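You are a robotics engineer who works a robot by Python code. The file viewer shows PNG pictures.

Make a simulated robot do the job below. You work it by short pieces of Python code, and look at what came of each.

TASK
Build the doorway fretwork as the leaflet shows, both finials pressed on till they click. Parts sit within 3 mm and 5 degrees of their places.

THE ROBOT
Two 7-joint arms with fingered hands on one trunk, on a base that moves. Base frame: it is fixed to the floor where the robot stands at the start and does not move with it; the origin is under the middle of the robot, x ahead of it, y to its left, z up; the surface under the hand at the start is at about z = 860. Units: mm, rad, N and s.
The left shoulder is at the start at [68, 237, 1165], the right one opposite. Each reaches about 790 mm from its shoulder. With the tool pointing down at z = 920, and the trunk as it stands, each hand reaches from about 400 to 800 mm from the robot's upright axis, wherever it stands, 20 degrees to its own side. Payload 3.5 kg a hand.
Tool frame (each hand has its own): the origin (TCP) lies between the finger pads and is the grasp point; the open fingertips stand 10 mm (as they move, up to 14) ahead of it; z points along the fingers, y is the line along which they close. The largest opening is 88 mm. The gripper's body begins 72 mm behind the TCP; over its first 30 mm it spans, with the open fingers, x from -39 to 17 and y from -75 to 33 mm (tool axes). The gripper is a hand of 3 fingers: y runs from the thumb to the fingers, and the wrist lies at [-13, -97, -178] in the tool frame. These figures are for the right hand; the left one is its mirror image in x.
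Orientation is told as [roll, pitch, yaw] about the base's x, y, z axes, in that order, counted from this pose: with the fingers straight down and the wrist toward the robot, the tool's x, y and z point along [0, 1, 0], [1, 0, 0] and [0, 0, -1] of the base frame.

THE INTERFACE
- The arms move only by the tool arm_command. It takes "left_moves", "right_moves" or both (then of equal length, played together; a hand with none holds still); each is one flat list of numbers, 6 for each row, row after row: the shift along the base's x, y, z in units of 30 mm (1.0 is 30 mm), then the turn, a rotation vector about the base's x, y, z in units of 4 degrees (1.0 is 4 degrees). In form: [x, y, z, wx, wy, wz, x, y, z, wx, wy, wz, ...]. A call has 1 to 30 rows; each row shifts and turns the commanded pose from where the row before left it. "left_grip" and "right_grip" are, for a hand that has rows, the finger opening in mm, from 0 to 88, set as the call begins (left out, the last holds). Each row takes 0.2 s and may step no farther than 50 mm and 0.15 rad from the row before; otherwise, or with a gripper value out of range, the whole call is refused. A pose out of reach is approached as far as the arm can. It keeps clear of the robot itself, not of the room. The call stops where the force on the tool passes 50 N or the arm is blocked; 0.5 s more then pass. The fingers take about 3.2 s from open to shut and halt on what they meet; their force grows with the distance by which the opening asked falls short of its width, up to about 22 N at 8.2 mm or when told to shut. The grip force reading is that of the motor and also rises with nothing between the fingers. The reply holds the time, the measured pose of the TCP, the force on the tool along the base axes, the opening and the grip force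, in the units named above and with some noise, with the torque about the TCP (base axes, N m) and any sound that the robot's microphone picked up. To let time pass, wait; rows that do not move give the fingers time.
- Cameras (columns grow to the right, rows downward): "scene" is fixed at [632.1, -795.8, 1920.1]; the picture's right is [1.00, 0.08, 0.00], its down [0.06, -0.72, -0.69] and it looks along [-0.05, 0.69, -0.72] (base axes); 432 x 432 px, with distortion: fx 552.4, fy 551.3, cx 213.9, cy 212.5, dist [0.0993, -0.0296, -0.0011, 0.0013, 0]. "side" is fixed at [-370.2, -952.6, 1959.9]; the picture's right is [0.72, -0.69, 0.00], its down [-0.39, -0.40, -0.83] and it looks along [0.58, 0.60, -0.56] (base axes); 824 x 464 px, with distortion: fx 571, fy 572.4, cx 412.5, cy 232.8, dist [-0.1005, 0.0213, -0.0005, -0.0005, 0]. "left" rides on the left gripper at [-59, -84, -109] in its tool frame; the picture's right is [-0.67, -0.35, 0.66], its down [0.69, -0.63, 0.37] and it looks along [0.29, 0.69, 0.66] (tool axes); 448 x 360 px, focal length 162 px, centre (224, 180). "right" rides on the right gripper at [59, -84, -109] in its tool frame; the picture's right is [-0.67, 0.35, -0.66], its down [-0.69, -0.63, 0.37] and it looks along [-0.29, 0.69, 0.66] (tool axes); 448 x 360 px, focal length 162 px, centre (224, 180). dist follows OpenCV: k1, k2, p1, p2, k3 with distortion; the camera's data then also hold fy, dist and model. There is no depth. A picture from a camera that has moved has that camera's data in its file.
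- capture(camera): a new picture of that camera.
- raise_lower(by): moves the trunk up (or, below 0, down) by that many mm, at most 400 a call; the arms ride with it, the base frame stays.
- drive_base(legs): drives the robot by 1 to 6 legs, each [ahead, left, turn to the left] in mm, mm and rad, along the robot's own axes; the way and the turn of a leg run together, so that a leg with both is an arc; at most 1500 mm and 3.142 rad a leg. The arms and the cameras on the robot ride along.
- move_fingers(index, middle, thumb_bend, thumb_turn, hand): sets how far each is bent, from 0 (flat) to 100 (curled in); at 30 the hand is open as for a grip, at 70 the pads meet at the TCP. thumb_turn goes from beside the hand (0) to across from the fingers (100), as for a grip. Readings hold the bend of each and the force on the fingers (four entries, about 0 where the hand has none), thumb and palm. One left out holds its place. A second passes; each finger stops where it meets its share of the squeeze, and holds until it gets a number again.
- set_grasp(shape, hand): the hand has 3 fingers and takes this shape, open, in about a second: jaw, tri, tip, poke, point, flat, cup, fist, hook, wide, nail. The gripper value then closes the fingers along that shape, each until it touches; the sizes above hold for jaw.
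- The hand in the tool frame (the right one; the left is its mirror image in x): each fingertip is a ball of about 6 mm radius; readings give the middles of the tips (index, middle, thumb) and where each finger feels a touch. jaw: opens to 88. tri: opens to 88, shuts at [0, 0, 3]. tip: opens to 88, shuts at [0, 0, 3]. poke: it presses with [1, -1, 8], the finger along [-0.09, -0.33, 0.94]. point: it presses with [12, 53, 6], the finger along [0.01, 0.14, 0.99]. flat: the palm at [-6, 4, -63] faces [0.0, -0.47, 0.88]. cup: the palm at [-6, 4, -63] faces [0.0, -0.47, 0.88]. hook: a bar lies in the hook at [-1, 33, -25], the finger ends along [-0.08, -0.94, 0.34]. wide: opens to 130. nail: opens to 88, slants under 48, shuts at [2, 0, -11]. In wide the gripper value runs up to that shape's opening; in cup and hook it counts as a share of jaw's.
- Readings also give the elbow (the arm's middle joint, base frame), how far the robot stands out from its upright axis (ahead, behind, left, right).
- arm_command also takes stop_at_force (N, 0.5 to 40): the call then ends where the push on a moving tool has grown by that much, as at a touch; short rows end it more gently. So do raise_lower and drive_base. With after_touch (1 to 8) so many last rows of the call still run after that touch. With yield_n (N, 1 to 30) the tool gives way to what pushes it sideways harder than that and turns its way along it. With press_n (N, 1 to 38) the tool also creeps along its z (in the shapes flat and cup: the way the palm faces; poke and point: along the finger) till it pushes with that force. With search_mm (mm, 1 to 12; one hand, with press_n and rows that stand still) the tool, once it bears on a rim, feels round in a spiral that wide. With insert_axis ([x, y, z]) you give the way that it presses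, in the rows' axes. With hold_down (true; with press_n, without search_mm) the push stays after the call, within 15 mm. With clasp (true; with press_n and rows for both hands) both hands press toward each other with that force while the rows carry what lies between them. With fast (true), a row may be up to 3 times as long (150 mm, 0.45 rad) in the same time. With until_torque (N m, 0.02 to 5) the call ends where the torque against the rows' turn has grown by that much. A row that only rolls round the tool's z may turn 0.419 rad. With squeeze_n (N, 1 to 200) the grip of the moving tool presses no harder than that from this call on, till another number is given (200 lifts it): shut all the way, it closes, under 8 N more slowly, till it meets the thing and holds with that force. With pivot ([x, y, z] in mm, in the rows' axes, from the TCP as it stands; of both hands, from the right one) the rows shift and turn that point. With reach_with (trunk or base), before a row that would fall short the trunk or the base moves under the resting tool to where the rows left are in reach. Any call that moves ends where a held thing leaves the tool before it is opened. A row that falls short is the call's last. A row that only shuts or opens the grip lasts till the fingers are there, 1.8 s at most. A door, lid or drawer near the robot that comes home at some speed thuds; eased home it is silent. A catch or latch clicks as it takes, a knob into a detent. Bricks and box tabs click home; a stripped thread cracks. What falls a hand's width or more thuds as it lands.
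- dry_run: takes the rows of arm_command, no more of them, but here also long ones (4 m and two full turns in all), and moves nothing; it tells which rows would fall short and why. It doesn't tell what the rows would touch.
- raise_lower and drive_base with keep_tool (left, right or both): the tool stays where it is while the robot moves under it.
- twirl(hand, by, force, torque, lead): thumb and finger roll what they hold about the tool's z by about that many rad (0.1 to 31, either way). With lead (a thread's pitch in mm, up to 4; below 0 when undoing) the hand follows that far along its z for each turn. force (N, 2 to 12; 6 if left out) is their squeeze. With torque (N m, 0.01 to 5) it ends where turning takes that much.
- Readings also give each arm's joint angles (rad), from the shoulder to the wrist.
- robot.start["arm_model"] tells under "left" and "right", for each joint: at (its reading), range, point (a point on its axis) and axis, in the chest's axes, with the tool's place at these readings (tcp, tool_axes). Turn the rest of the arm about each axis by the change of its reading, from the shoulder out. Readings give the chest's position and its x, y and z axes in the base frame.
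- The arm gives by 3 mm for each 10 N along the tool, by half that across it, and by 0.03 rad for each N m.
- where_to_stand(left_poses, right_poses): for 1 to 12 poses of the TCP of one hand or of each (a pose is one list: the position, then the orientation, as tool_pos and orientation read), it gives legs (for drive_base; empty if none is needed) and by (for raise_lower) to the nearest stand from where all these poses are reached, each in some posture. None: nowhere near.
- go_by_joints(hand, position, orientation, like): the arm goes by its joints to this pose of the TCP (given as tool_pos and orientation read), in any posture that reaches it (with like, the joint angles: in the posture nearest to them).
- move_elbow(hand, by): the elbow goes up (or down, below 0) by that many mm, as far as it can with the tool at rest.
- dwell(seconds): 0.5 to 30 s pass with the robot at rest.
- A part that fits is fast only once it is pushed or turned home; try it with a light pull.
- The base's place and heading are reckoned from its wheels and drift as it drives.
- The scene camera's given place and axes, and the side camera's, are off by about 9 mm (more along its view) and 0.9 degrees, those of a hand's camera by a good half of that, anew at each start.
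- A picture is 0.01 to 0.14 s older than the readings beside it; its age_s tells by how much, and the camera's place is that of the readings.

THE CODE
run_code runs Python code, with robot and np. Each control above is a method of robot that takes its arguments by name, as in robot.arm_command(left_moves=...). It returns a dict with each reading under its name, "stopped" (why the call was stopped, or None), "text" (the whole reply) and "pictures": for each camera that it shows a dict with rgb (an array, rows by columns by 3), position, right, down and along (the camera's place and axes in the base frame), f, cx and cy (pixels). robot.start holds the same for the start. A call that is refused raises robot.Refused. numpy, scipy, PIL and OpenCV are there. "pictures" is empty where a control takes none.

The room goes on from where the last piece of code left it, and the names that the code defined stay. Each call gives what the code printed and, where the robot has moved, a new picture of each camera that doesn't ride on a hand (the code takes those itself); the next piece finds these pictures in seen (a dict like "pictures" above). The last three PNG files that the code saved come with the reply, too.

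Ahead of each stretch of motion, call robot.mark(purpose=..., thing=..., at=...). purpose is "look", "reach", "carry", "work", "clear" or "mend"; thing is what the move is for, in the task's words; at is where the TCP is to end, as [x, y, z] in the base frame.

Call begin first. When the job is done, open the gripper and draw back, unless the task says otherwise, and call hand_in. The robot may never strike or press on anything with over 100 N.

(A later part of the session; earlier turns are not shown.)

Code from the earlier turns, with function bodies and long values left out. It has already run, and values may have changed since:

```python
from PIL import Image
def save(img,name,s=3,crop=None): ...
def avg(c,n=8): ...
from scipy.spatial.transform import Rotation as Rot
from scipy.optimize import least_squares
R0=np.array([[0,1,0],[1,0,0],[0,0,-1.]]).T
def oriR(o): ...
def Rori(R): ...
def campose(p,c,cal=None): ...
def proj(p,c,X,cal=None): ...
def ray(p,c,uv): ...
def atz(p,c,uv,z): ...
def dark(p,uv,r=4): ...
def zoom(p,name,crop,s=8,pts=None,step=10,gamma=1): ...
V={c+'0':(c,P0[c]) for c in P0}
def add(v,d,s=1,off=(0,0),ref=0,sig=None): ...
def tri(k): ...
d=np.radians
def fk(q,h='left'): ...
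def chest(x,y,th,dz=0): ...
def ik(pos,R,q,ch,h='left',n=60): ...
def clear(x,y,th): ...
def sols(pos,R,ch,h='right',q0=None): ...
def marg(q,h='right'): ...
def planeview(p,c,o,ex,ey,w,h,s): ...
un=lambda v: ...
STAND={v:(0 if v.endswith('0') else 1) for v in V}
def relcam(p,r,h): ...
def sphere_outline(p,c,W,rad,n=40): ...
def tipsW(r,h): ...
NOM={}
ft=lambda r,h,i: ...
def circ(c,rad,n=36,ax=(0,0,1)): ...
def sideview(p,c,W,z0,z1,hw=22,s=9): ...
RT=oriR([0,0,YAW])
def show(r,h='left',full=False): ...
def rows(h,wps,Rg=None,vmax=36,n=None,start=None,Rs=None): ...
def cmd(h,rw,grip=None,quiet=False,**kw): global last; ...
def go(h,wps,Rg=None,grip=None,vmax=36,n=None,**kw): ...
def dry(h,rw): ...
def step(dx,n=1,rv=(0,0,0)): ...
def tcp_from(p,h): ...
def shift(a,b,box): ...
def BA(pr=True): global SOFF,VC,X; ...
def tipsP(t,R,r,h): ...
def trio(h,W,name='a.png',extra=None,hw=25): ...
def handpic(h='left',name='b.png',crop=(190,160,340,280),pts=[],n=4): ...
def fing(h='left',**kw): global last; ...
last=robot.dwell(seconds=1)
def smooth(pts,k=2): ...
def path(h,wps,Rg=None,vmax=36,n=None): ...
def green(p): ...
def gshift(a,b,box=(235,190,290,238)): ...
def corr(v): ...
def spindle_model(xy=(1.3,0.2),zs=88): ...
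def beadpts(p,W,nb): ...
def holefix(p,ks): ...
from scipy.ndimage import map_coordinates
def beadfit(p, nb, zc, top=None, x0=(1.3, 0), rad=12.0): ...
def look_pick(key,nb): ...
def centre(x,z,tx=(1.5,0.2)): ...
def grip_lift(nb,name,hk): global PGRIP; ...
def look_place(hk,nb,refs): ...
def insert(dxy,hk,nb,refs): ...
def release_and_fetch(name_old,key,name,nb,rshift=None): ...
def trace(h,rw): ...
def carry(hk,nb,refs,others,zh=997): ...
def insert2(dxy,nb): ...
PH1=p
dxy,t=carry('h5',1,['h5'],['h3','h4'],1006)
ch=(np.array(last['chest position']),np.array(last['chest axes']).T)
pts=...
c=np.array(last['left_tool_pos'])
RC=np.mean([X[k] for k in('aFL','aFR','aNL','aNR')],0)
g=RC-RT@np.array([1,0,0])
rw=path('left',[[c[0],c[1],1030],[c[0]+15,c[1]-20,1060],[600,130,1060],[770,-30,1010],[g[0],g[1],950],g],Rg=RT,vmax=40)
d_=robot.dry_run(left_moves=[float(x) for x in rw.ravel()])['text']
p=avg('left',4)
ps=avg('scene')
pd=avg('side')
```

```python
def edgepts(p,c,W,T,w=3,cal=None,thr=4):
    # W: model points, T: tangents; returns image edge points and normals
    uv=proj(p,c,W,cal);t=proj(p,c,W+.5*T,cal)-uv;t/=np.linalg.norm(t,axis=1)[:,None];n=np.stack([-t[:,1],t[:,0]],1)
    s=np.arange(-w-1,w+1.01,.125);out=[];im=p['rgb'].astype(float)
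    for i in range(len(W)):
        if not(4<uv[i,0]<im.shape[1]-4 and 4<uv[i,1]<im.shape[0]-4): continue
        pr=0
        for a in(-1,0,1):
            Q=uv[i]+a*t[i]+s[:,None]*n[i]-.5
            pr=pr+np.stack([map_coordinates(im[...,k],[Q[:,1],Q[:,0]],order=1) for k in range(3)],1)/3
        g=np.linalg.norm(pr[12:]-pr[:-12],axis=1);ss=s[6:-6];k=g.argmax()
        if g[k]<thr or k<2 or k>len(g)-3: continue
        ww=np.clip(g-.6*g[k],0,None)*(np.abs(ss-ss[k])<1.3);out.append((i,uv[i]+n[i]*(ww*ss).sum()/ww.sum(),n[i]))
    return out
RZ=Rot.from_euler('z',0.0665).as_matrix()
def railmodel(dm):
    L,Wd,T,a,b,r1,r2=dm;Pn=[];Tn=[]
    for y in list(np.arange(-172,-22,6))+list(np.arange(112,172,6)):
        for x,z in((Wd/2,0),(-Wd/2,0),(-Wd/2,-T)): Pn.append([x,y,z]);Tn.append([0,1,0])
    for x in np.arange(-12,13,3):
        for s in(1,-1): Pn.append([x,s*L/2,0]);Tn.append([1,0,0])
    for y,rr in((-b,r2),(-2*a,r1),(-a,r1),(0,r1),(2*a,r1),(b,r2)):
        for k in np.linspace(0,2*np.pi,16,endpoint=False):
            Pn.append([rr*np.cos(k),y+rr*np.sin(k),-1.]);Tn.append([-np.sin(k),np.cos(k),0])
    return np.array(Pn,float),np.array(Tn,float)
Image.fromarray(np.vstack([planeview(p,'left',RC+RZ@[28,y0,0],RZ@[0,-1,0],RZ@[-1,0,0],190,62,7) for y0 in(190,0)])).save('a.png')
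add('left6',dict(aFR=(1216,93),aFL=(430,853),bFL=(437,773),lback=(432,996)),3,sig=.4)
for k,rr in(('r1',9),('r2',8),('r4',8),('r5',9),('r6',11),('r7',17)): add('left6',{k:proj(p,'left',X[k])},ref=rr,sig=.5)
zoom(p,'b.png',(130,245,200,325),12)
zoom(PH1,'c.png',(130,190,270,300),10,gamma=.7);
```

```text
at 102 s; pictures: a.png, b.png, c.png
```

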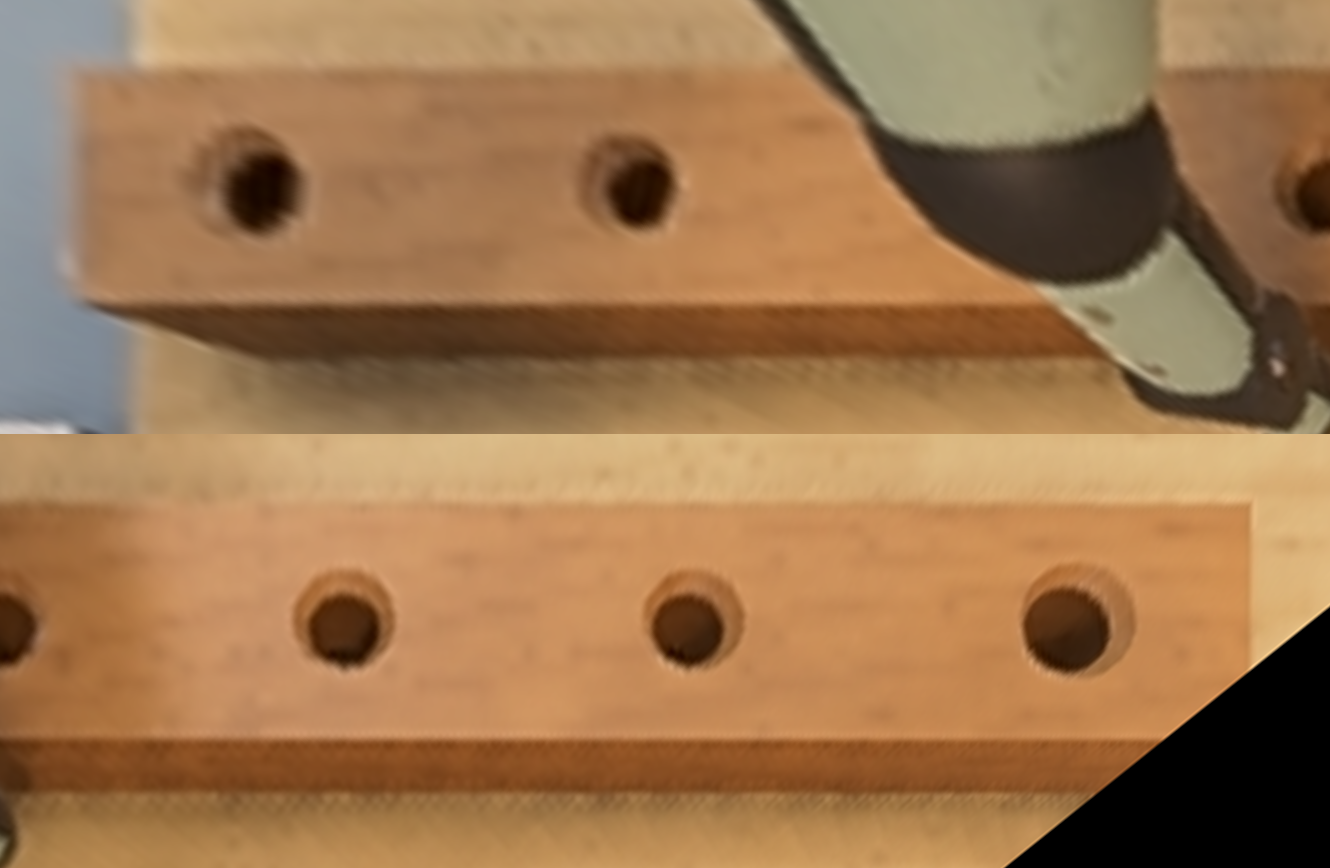

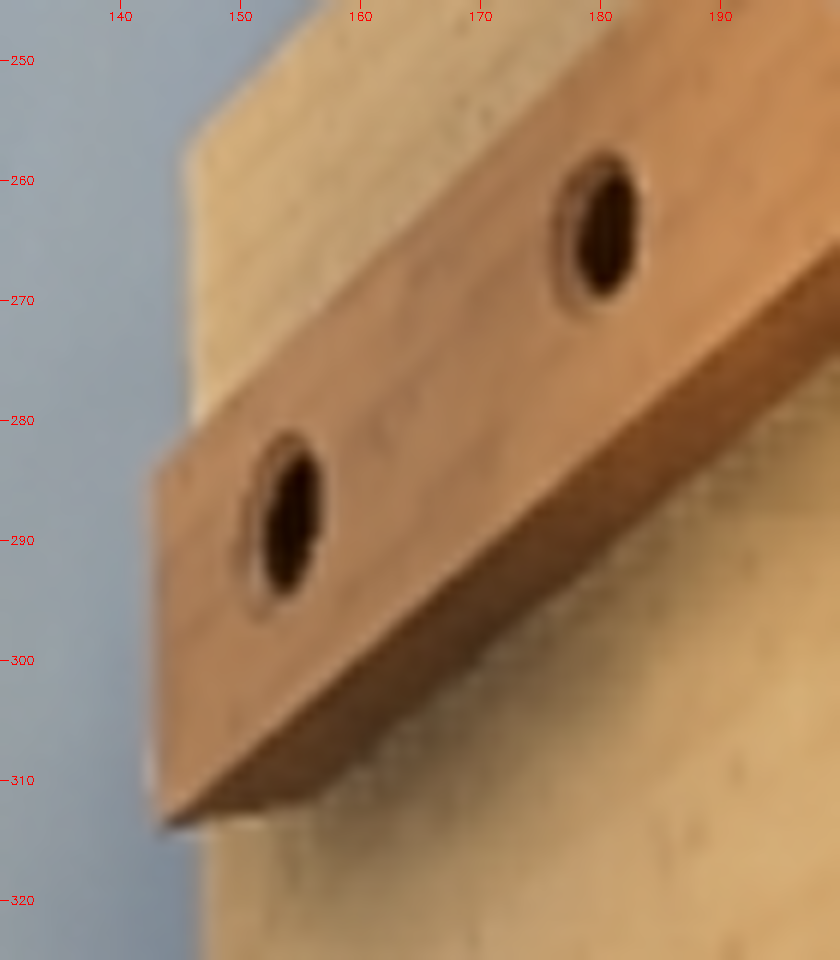

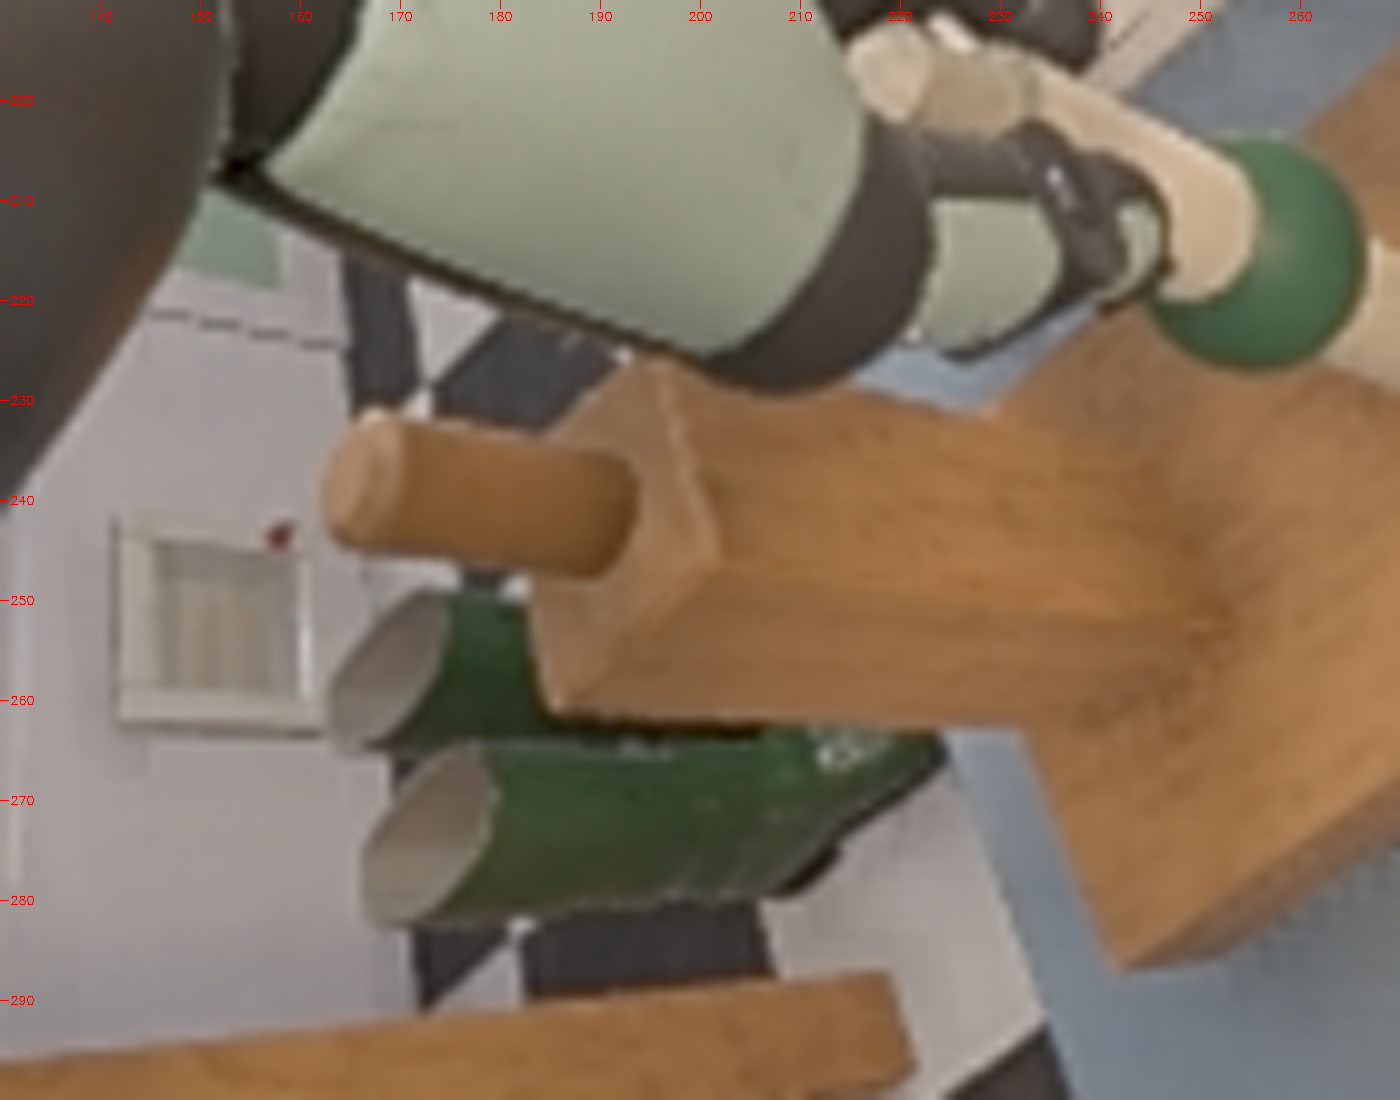

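```python
def railmodel(dm):
    L,Wd,T,r1,r2,zd=dm;a=49.95;b=154.6;Pn=[];Tn=[]
    for y in list(np.arange(-172,-26,6))+list(np.arange(106,172,4)):
        for x,z in((Wd/2,0),(-Wd/2,0),(-Wd/2,-T)): Pn.append([x,y,z]);Tn.append([0,1,0])
    for x in np.arange(-12,13,3):
        for s in(1,-1): Pn.append([x,s*L/2,0]);Tn.append([1,0,0])
    for y,rr in((-b,r2),(-2*a,r1),(-a,r1),(2*a,r1),(b,r2)):
        for k in np.linspace(0,2*np.pi,16,endpoint=False):
            Pn.append([rr*np.cos(k),y+rr*np.sin(k),zd]);Tn.append([-np.sin(k),np.cos(k),0])
    return np.array(Pn,float),np.array(Tn,float)
DM=np.array([357.5,33.4,15,5.1,6.1,-2])
def railfit(p,x0,free=False,pic=None):
    # pose of the rail (top face centre) in the tool frame: t, then rotvec applied to R0
    global DM
    N=dict(NOM['left']);N['rgb']=p['rgb'];x=np.concatenate([x0,DM]) if free else np.array(x0,float)
    def pts(x):
        Pn,Tn=railmodel(x[6:] if free else DM);R=R0@Rot.from_rotvec(x[3:6]).as_matrix();return Pn@R.T+x[:3],Tn@R.T
    for w in(3,2,1.2,1.2):
        E=edgepts(N,'left',*pts(x),w);I=[e[0] for e in E];U=np.array([e[1] for e in E]);Nn=np.array([e[2] for e in E])
        s=least_squares(lambda x:((proj(N,'left',pts(x)[0][I])-U)*Nn).sum(1),x,loss='cauchy',f_scale=.3,x_scale='jac');x=s.x
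    sd=np.sqrt(np.diag(np.linalg.inv(s.jac.T@s.jac)))*.3
    print('rail in tool',x[:3].round(2),'deg',np.degrees(x[3:6]).round(2),'n',len(E),'med',np.median(np.abs(s.fun)).round(2),'sd',sd[:3].round(2),np.degrees(sd[3:6]).round(2))
    if free: DM=x[6:];print('dims',DM.round(2))
    if pic: zoom(p,pic,(110,0,448,340),4,pts=proj(N,'left',pts(x)[0]),step=20)
    return x[:6]
t,R=tcp_from(p,'left')
xr=railfit(p,np.concatenate([R.T@(RC-t),Rot.from_matrix(R0.T@R.T@RZ).as_rotvec()]),True,'a.png')
print(R.T@(RC-t),np.degrees(Rot.from_matrix(R0.T@R.T@RZ).as_rotvec()))
```

```text
rail in tool [ 2.09  0.58 15.74] deg [-0.23 -0.42  0.13] n 218 med 0.08 sd [0.09 0.09 0.13] [0.04 0.63 0.03]
dims [358.71  33.76  15.92   5.11   6.14  -1.89]
[ 1.1962316  -0.80456851 15.58453243] [-0.10428944 -0.20283159  0.22374275]
at 102 s; pictures: a.png
```

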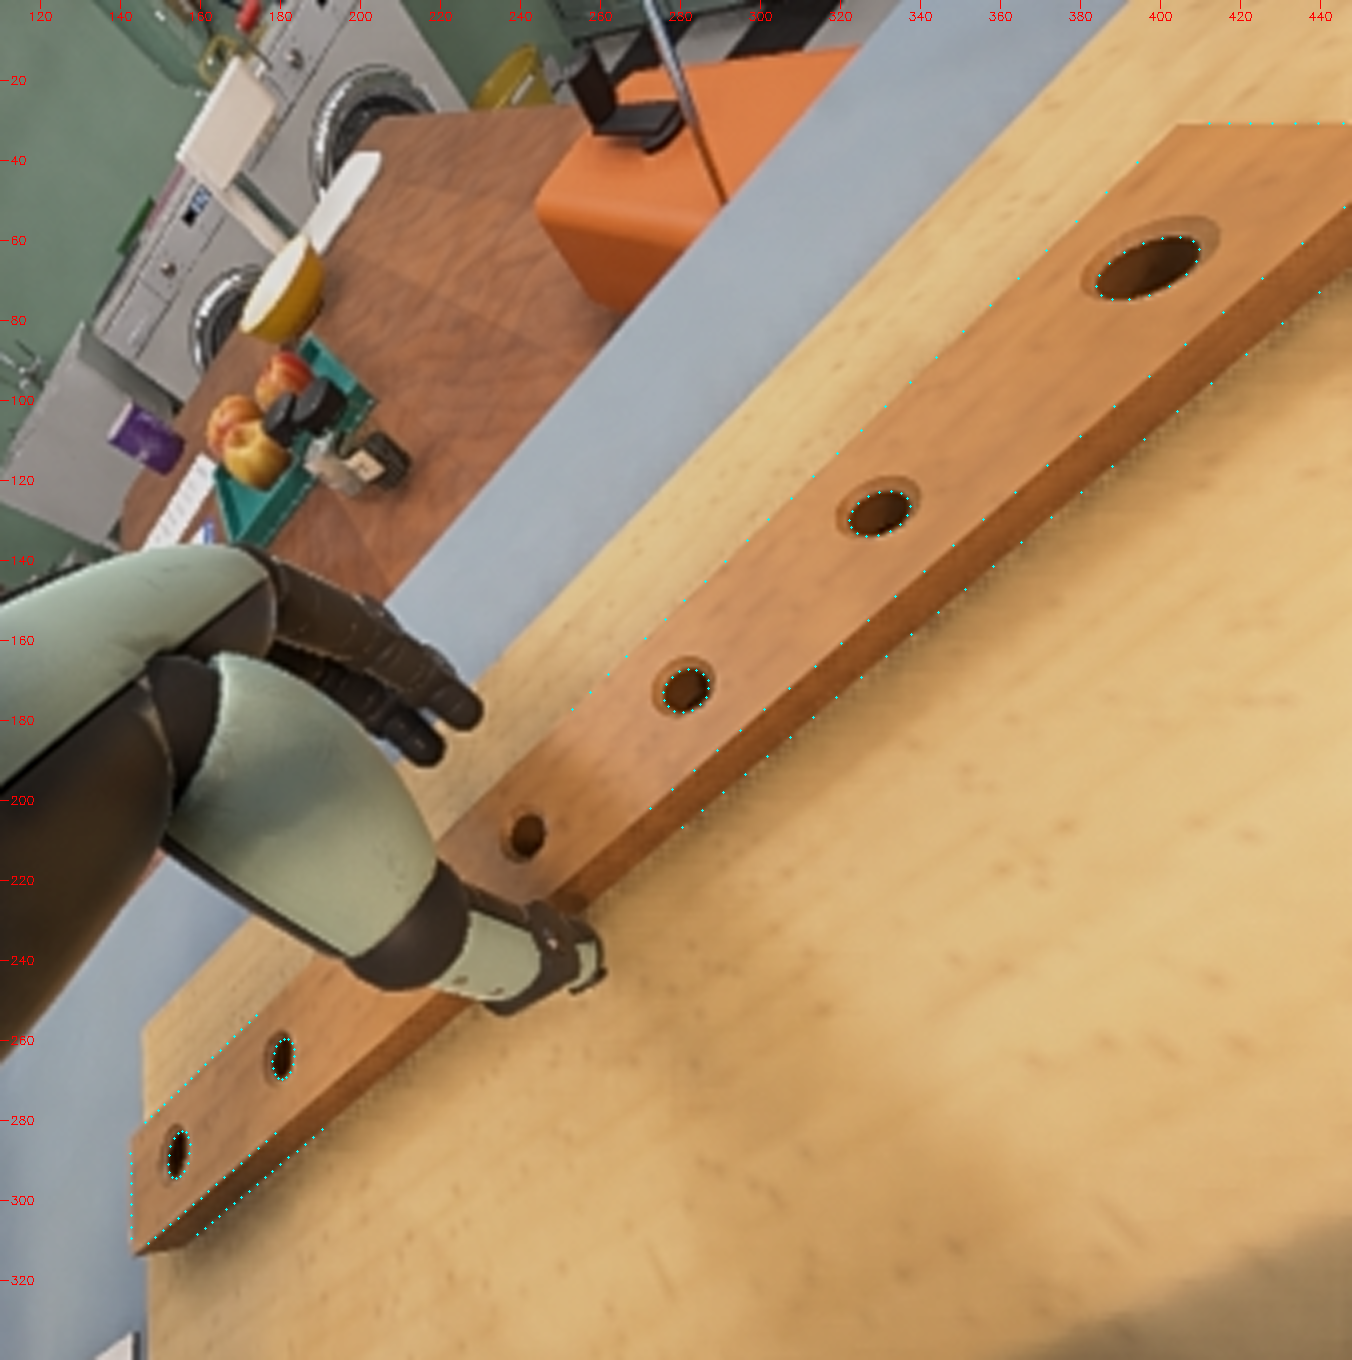

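```python
cmd('left',step([0.7,0.8,-20.2],4),44)
p=avg('left',4);xr[2]-=20.2;xr=railfit(p,xr)
assert -6.5<xr[2]<-3
cmd('left',step([0,0,0]),0,squeeze_n=16)
p=avg('left',4);xr=railfit(p,xr,pic='a.png')
```

```text
t 102.9 stop None pos [805.0, -50.7, 879.7] ori [0.001, 0.003, 0.065] F [0.0, -0.8, 0.4] T [0.02, 0.01, -0.02] open 44.0 gf 0.0
   tips [[-4.8, 28.2, 2.7], [9.0, 28.0, 2.3], [0.0, -28.5, 1.7]] ff [0.0, 0.0, 0.1, 0.0, 0.0, 0.0] elbow [465.8, 120.7, 1036.3] q [1.161, 0.419, -0.634, 1.025, 0.866, -1.475, 1.211]
    {"left joints allow a turn about the tool's z of": [1.047, -0.698]}
rail in tool [ 1.17 -0.19 -4.45] deg [-0.2  -0.32  0.17] n 209 med 0.09 sd [0.08 0.05 0.07] [0.03 0.15 0.03]
t 104.3 stop None pos [804.8, -50.6, 879.8] ori [0.001, 0.003, 0.065] F [-0.2, -0.1, 0.7] T [-0.04, -0.03, -0.03] open 29.4 gf 16.1
   tips [[-5.5, 20.5, 3.4], [9.7, 20.8, 3.0], [-0.3, -20.5, 1.7]] ff [9.8, 4.3, 0.1, 0.1, 14.1, 0.0] elbow [465.8, 120.7, 1036.3] q [1.159, 0.421, -0.634, 1.026, 0.866, -1.477, 1.213]
    {'left_mean force': [0.19, 0.17, 0.24], 'left_touch': [[-4.9, 17.1, 3.4], [9.0, 17.5, 2.4], [0.0, -16.8, 2.6]], 'right_mean force': [0.19, 0.02, -0.16], "left joints allow a turn about the tool's z of": [1.047, -0.698]}
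rail in tool [ 0.93 -0.21 -4.34] deg [-0.17 -0.17  0.11] n 210 med 0.09 sd [0.08 0.05 0.06] [0.03 0.16 0.03]
at 104 s; pictures: scene, side, a.png
```

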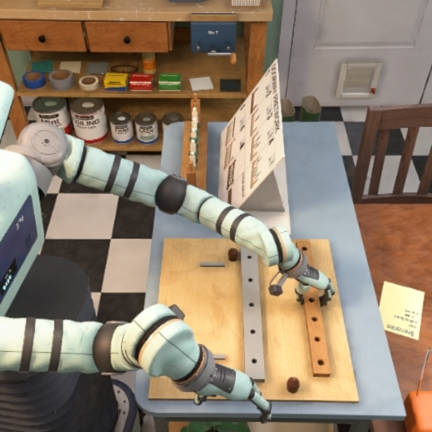

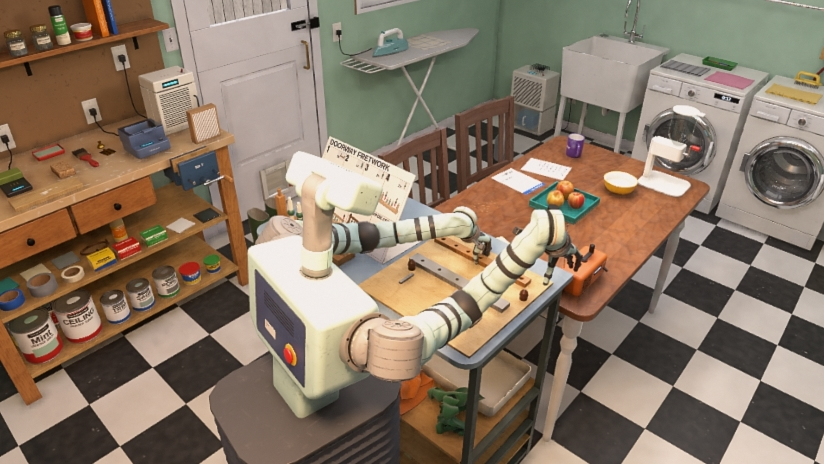

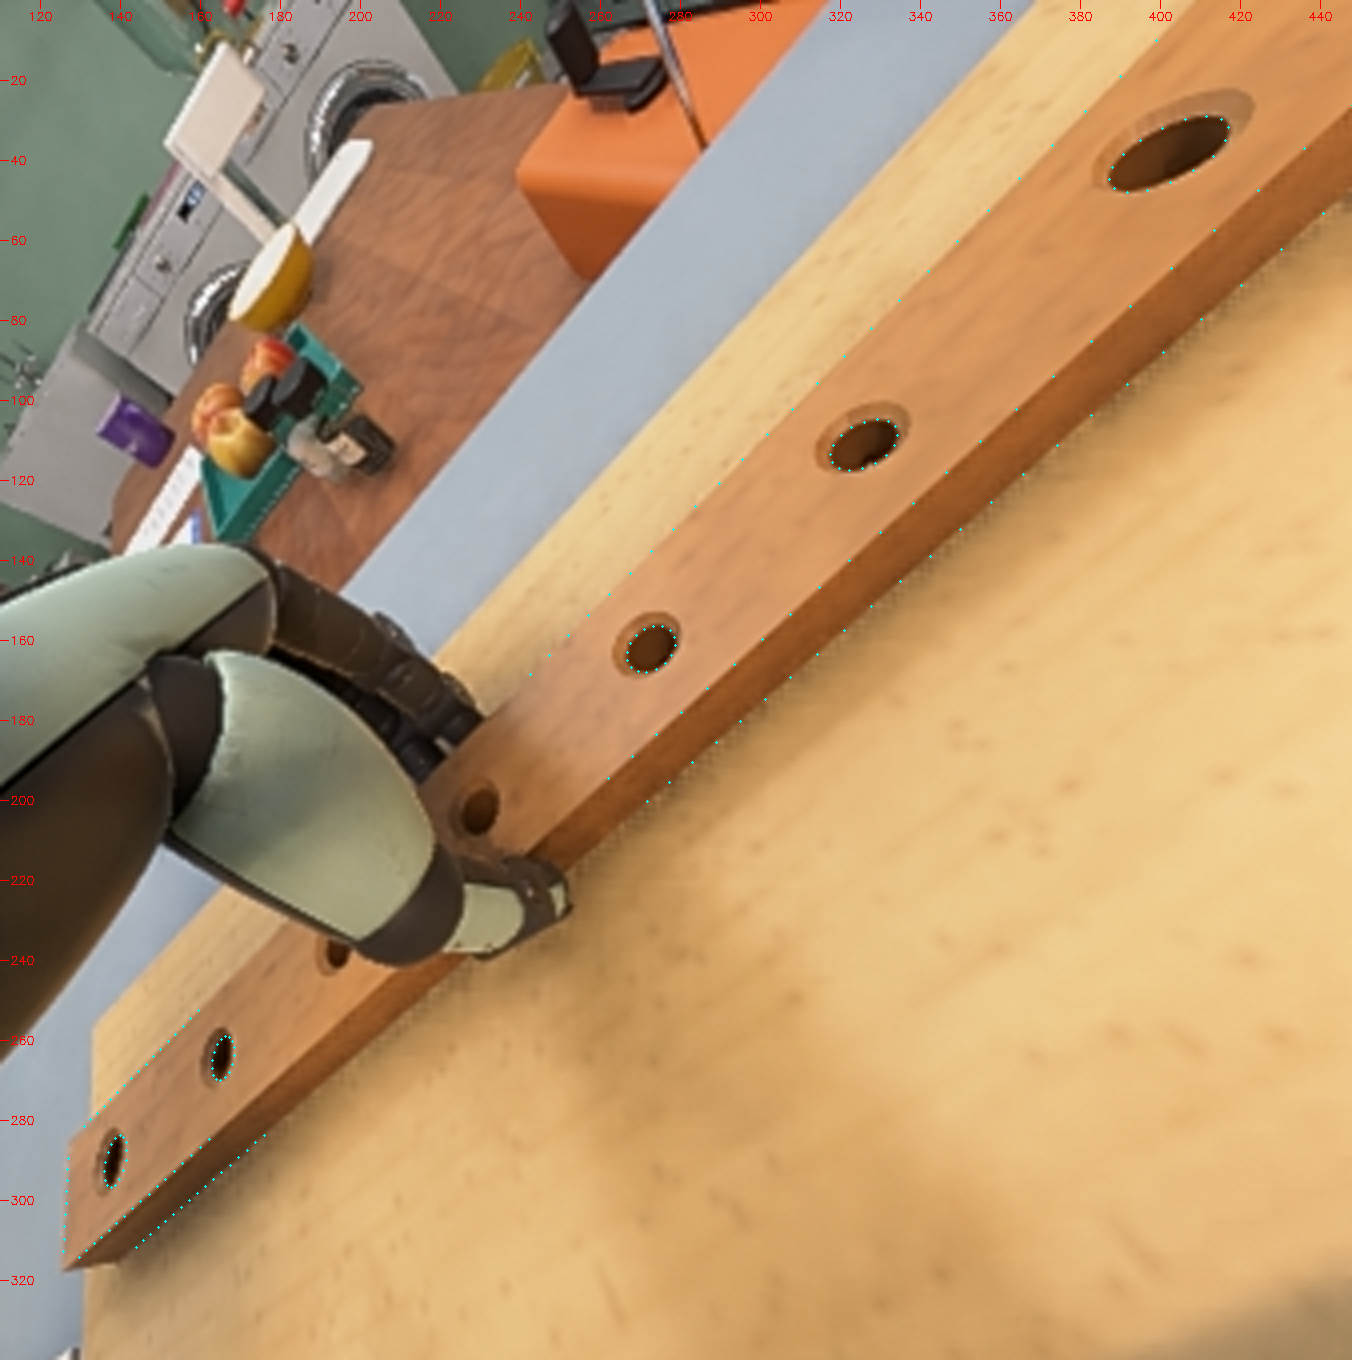

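```python
robot.mark(purpose='carry',thing='top rail',at=[490,428,987])
cmd('left',np.vstack([step([0,0,6],1),step([-2,-2,29],3)]))
p=avg('left',4);xr=railfit(p,xr,pic='a.png')
rw=path('left',[[790,-58,985],[690,-62,1050],[595,-55,1068],[550,190,1072],[492,420,1072],[490,427.5,1055]],vmax=30);print(len(rw));dry('left',rw)
T=trace('left',rw)
for w in T[::2]:
    e=w+RZ@[17,180,-12];print(w.round(),'left end',e.round(),'leaflet x',round(573.5+(e[2]-866.4)*.585))
```

```text
t 105.5 stop None pos [802.4, -52.7, 915.9] ori [0.001, 0.003, 0.065] F [0.4, -0.4, -1.4] T [-0.01, 0.0, 0.02] open 28.9 gf 15.9
   tips [[-5.5, 20.5, 3.4], [9.7, 20.8, 3.0], [-0.3, -20.5, 1.7]] ff [9.9, 4.4, 0.1, 0.0, 14.2, 0.0] elbow [472.3, 118.4, 1045.9] q [1.187, 0.435, -0.593, 1.091, 0.918, -1.595, 1.246]
    {'left_touch': [[-5.0, 17.8, 3.3], [8.7, 17.7, 3.1], [0.6, -16.6, 1.8]], "left joints allow a turn about the tool's z of": [1.222, -0.873]}
rail in tool [ 1.08 -0.26 -4.24] deg [ 0.2  -0.35  0.23] n 196 med 0.1 sd [0.09 0.05 0.07] [0.03 0.17 0.03]
28
every row is in reach
left fingertips at the last pose, as now bent (base frame): [[511.0, 424.0, 1051.0], [511.0, 438.0, 1051.0], [470.0, 426.0, 1052.0]]
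[802. -53. 916.] left end [807. 128. 904.] leaflet x 595
[797. -55. 949.] left end [802. 126. 937.] leaflet x 615
[767. -59. 997.] left end [772. 122. 985.] leaflet x 643
[ 719.  -61. 1030.] left end [ 724.  120. 1018.] leaflet x 662
[ 666.  -60. 1053.] left end [ 671.  121. 1041.] leaflet x 676
[ 613.  -44. 1064.] left end [ 618.  137. 1052.] leaflet x 682
[ 587.    7. 1068.] left end [ 592.  188. 1056.] leaflet x 685
[ 573.   64. 1070.] left end [ 578.  244. 1058.] leaflet x 686
[ 562.  121. 1071.] left end [ 567.  302. 1059.] leaflet x 686
[ 551.  178. 1071.] left end [ 556.  359. 1059.] leaflet x 686
[ 538.  235. 1072.] left end [ 543.  416. 1060.] leaflet x 687
[ 524.  291. 1072.] left end [ 529.  472. 1060.] leaflet x 687
[ 510.  348. 1072.] left end [ 515.  529. 1060.] leaflet x 687
[ 496.  404. 1069.] left end [ 501.  585. 1057.] leaflet x 685
[ 490.  428. 1055.] left end [ 495.  608. 1043.] leaflet x 677
at 106 s; pictures: scene, side, a.png
```

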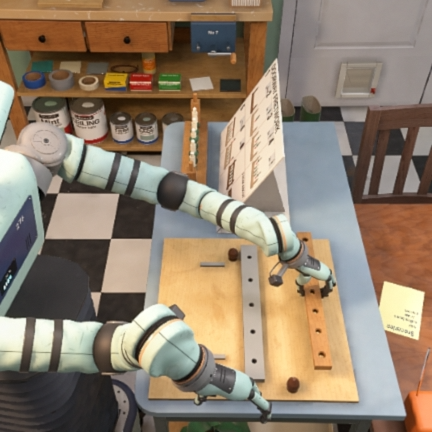

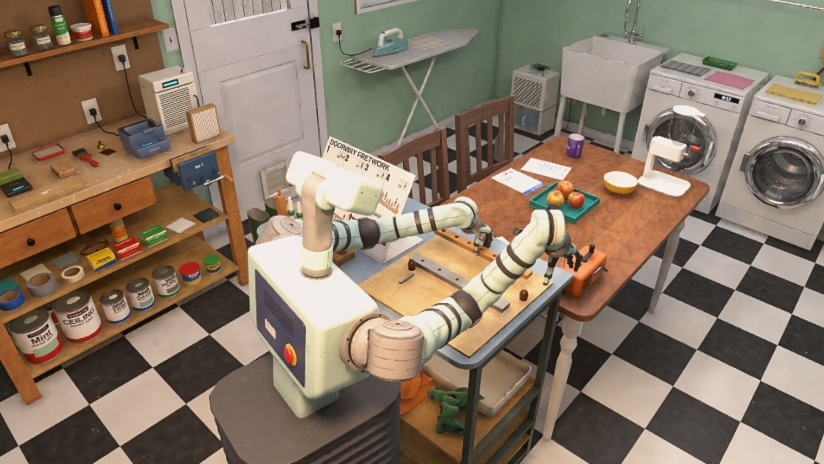

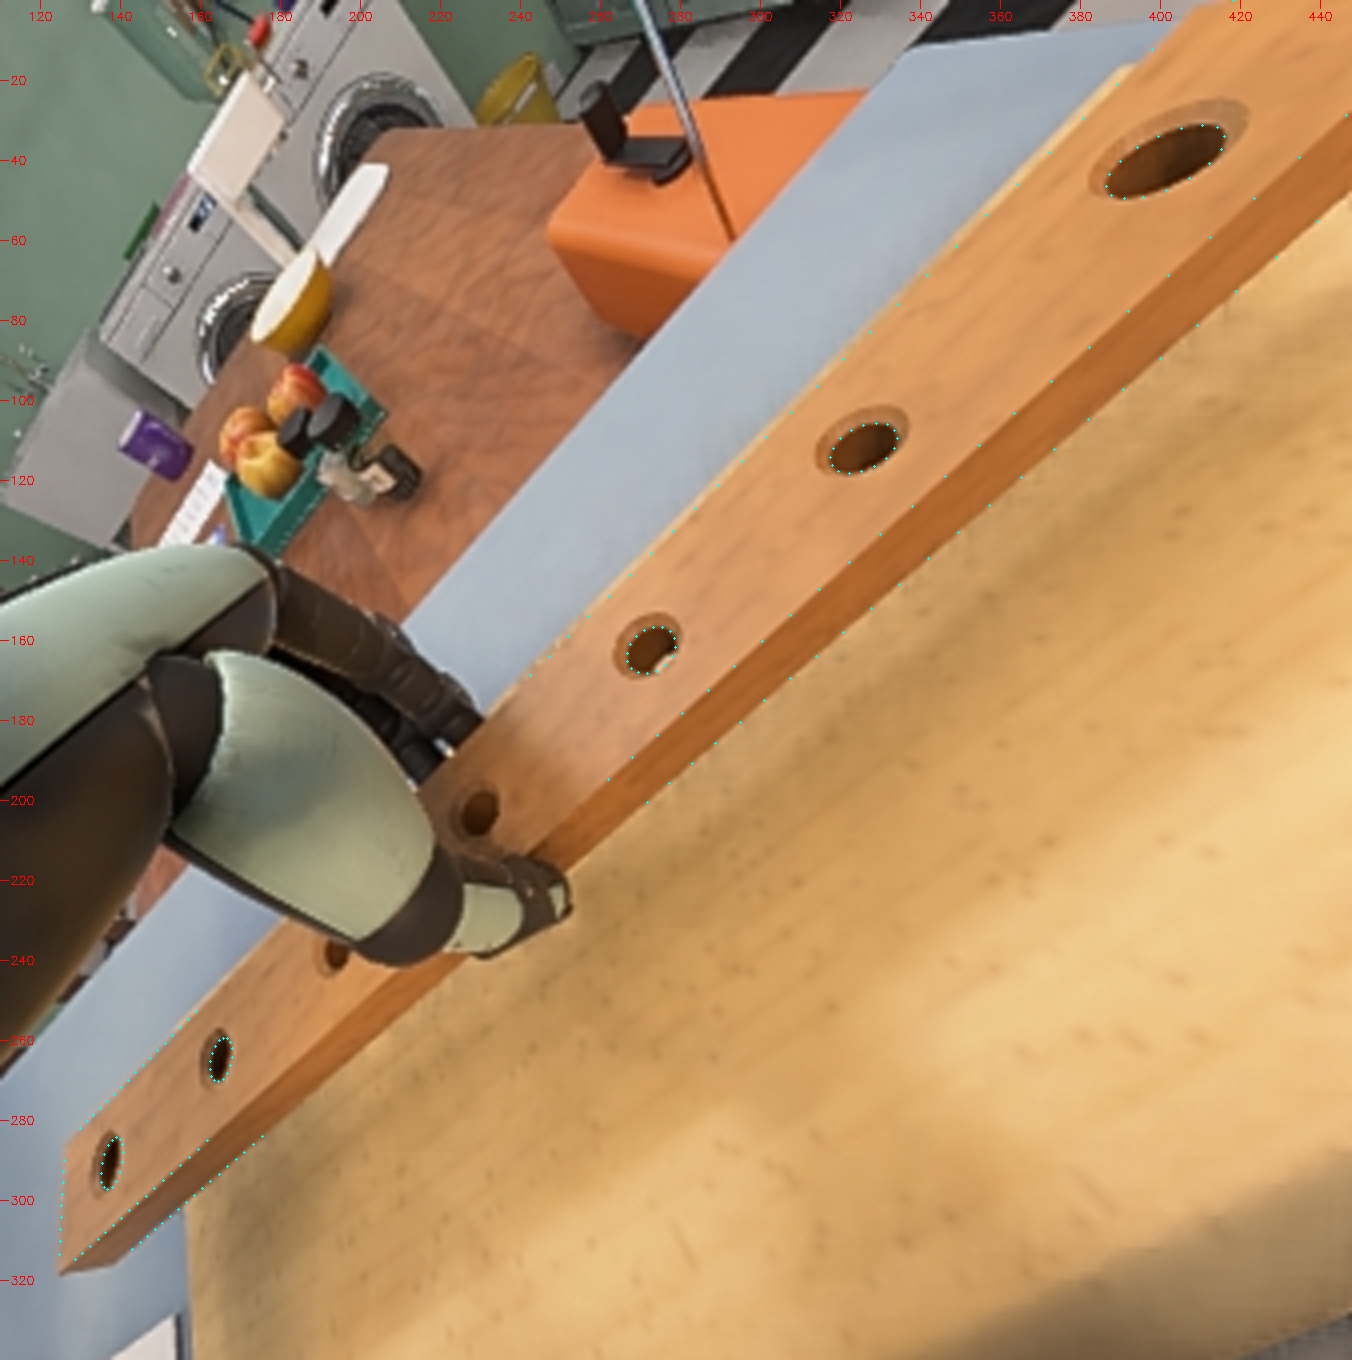

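```python
cmd('left',rw)
p=avg('left',6);print(tcp_from(p,'left')[0],Rori(tcp_from(p,'left')[1]));xr=railfit(p,xr);V['left7']=('left',p);STAND['left7']=1
tops=[X['pL'],X['pR']]+[np.array([*X['h%d'%i][:2],988.2]) for i in range(1,6)]
zoom(p,'a.png',(130,60,448,345),5,pts=proj(p,'left',np.array(tops)),step=20,gamma=.8)
ps=avg('scene');pd=avg('side')
Image.fromarray(np.hstack([zoom(ps,None,(170,65,220,190),8),zoom(pd,None,(262,150,362,275),8)])).save('b.png')
```

```text
t 111.6 stop None pos [490.6, 428.3, 1055.0] ori [-0.001, 0.003, 0.065] F [0.5, -0.3, -1.8] T [0.01, 0.02, 0.02] open 28.7 gf 16.0
   tips [[-5.5, 20.5, 3.4], [9.7, 20.8, 3.0], [-0.3, -20.5, 1.7]] ff [9.7, 4.9, 0.1, 0.0, 14.6, 0.0] elbow [216.8, 370.2, 1019.2] q [0.08, 1.014, 1.005, 1.847, 1.981, -2.374, 0.796]
    {'left_touch': [[-5.1, 17.2, 3.5], [8.3, 16.9, 2.9], [0.0, -17.2, 2.8]], "left joints allow a turn about the tool's z of": [1.222, -1.745]}
[ 490.18746715  426.99408961 1056.21431593] [-0.00066514  0.0029519   0.06342601]
rail in tool [ 1.29 -0.25 -4.18] deg [ 0.32 -0.42 -0.46] n 210 med 0.11 sd [0.09 0.06 0.07] [0.04 0.17 0.03]
at 112 s; pictures: scene, side, a.png, b.png
```

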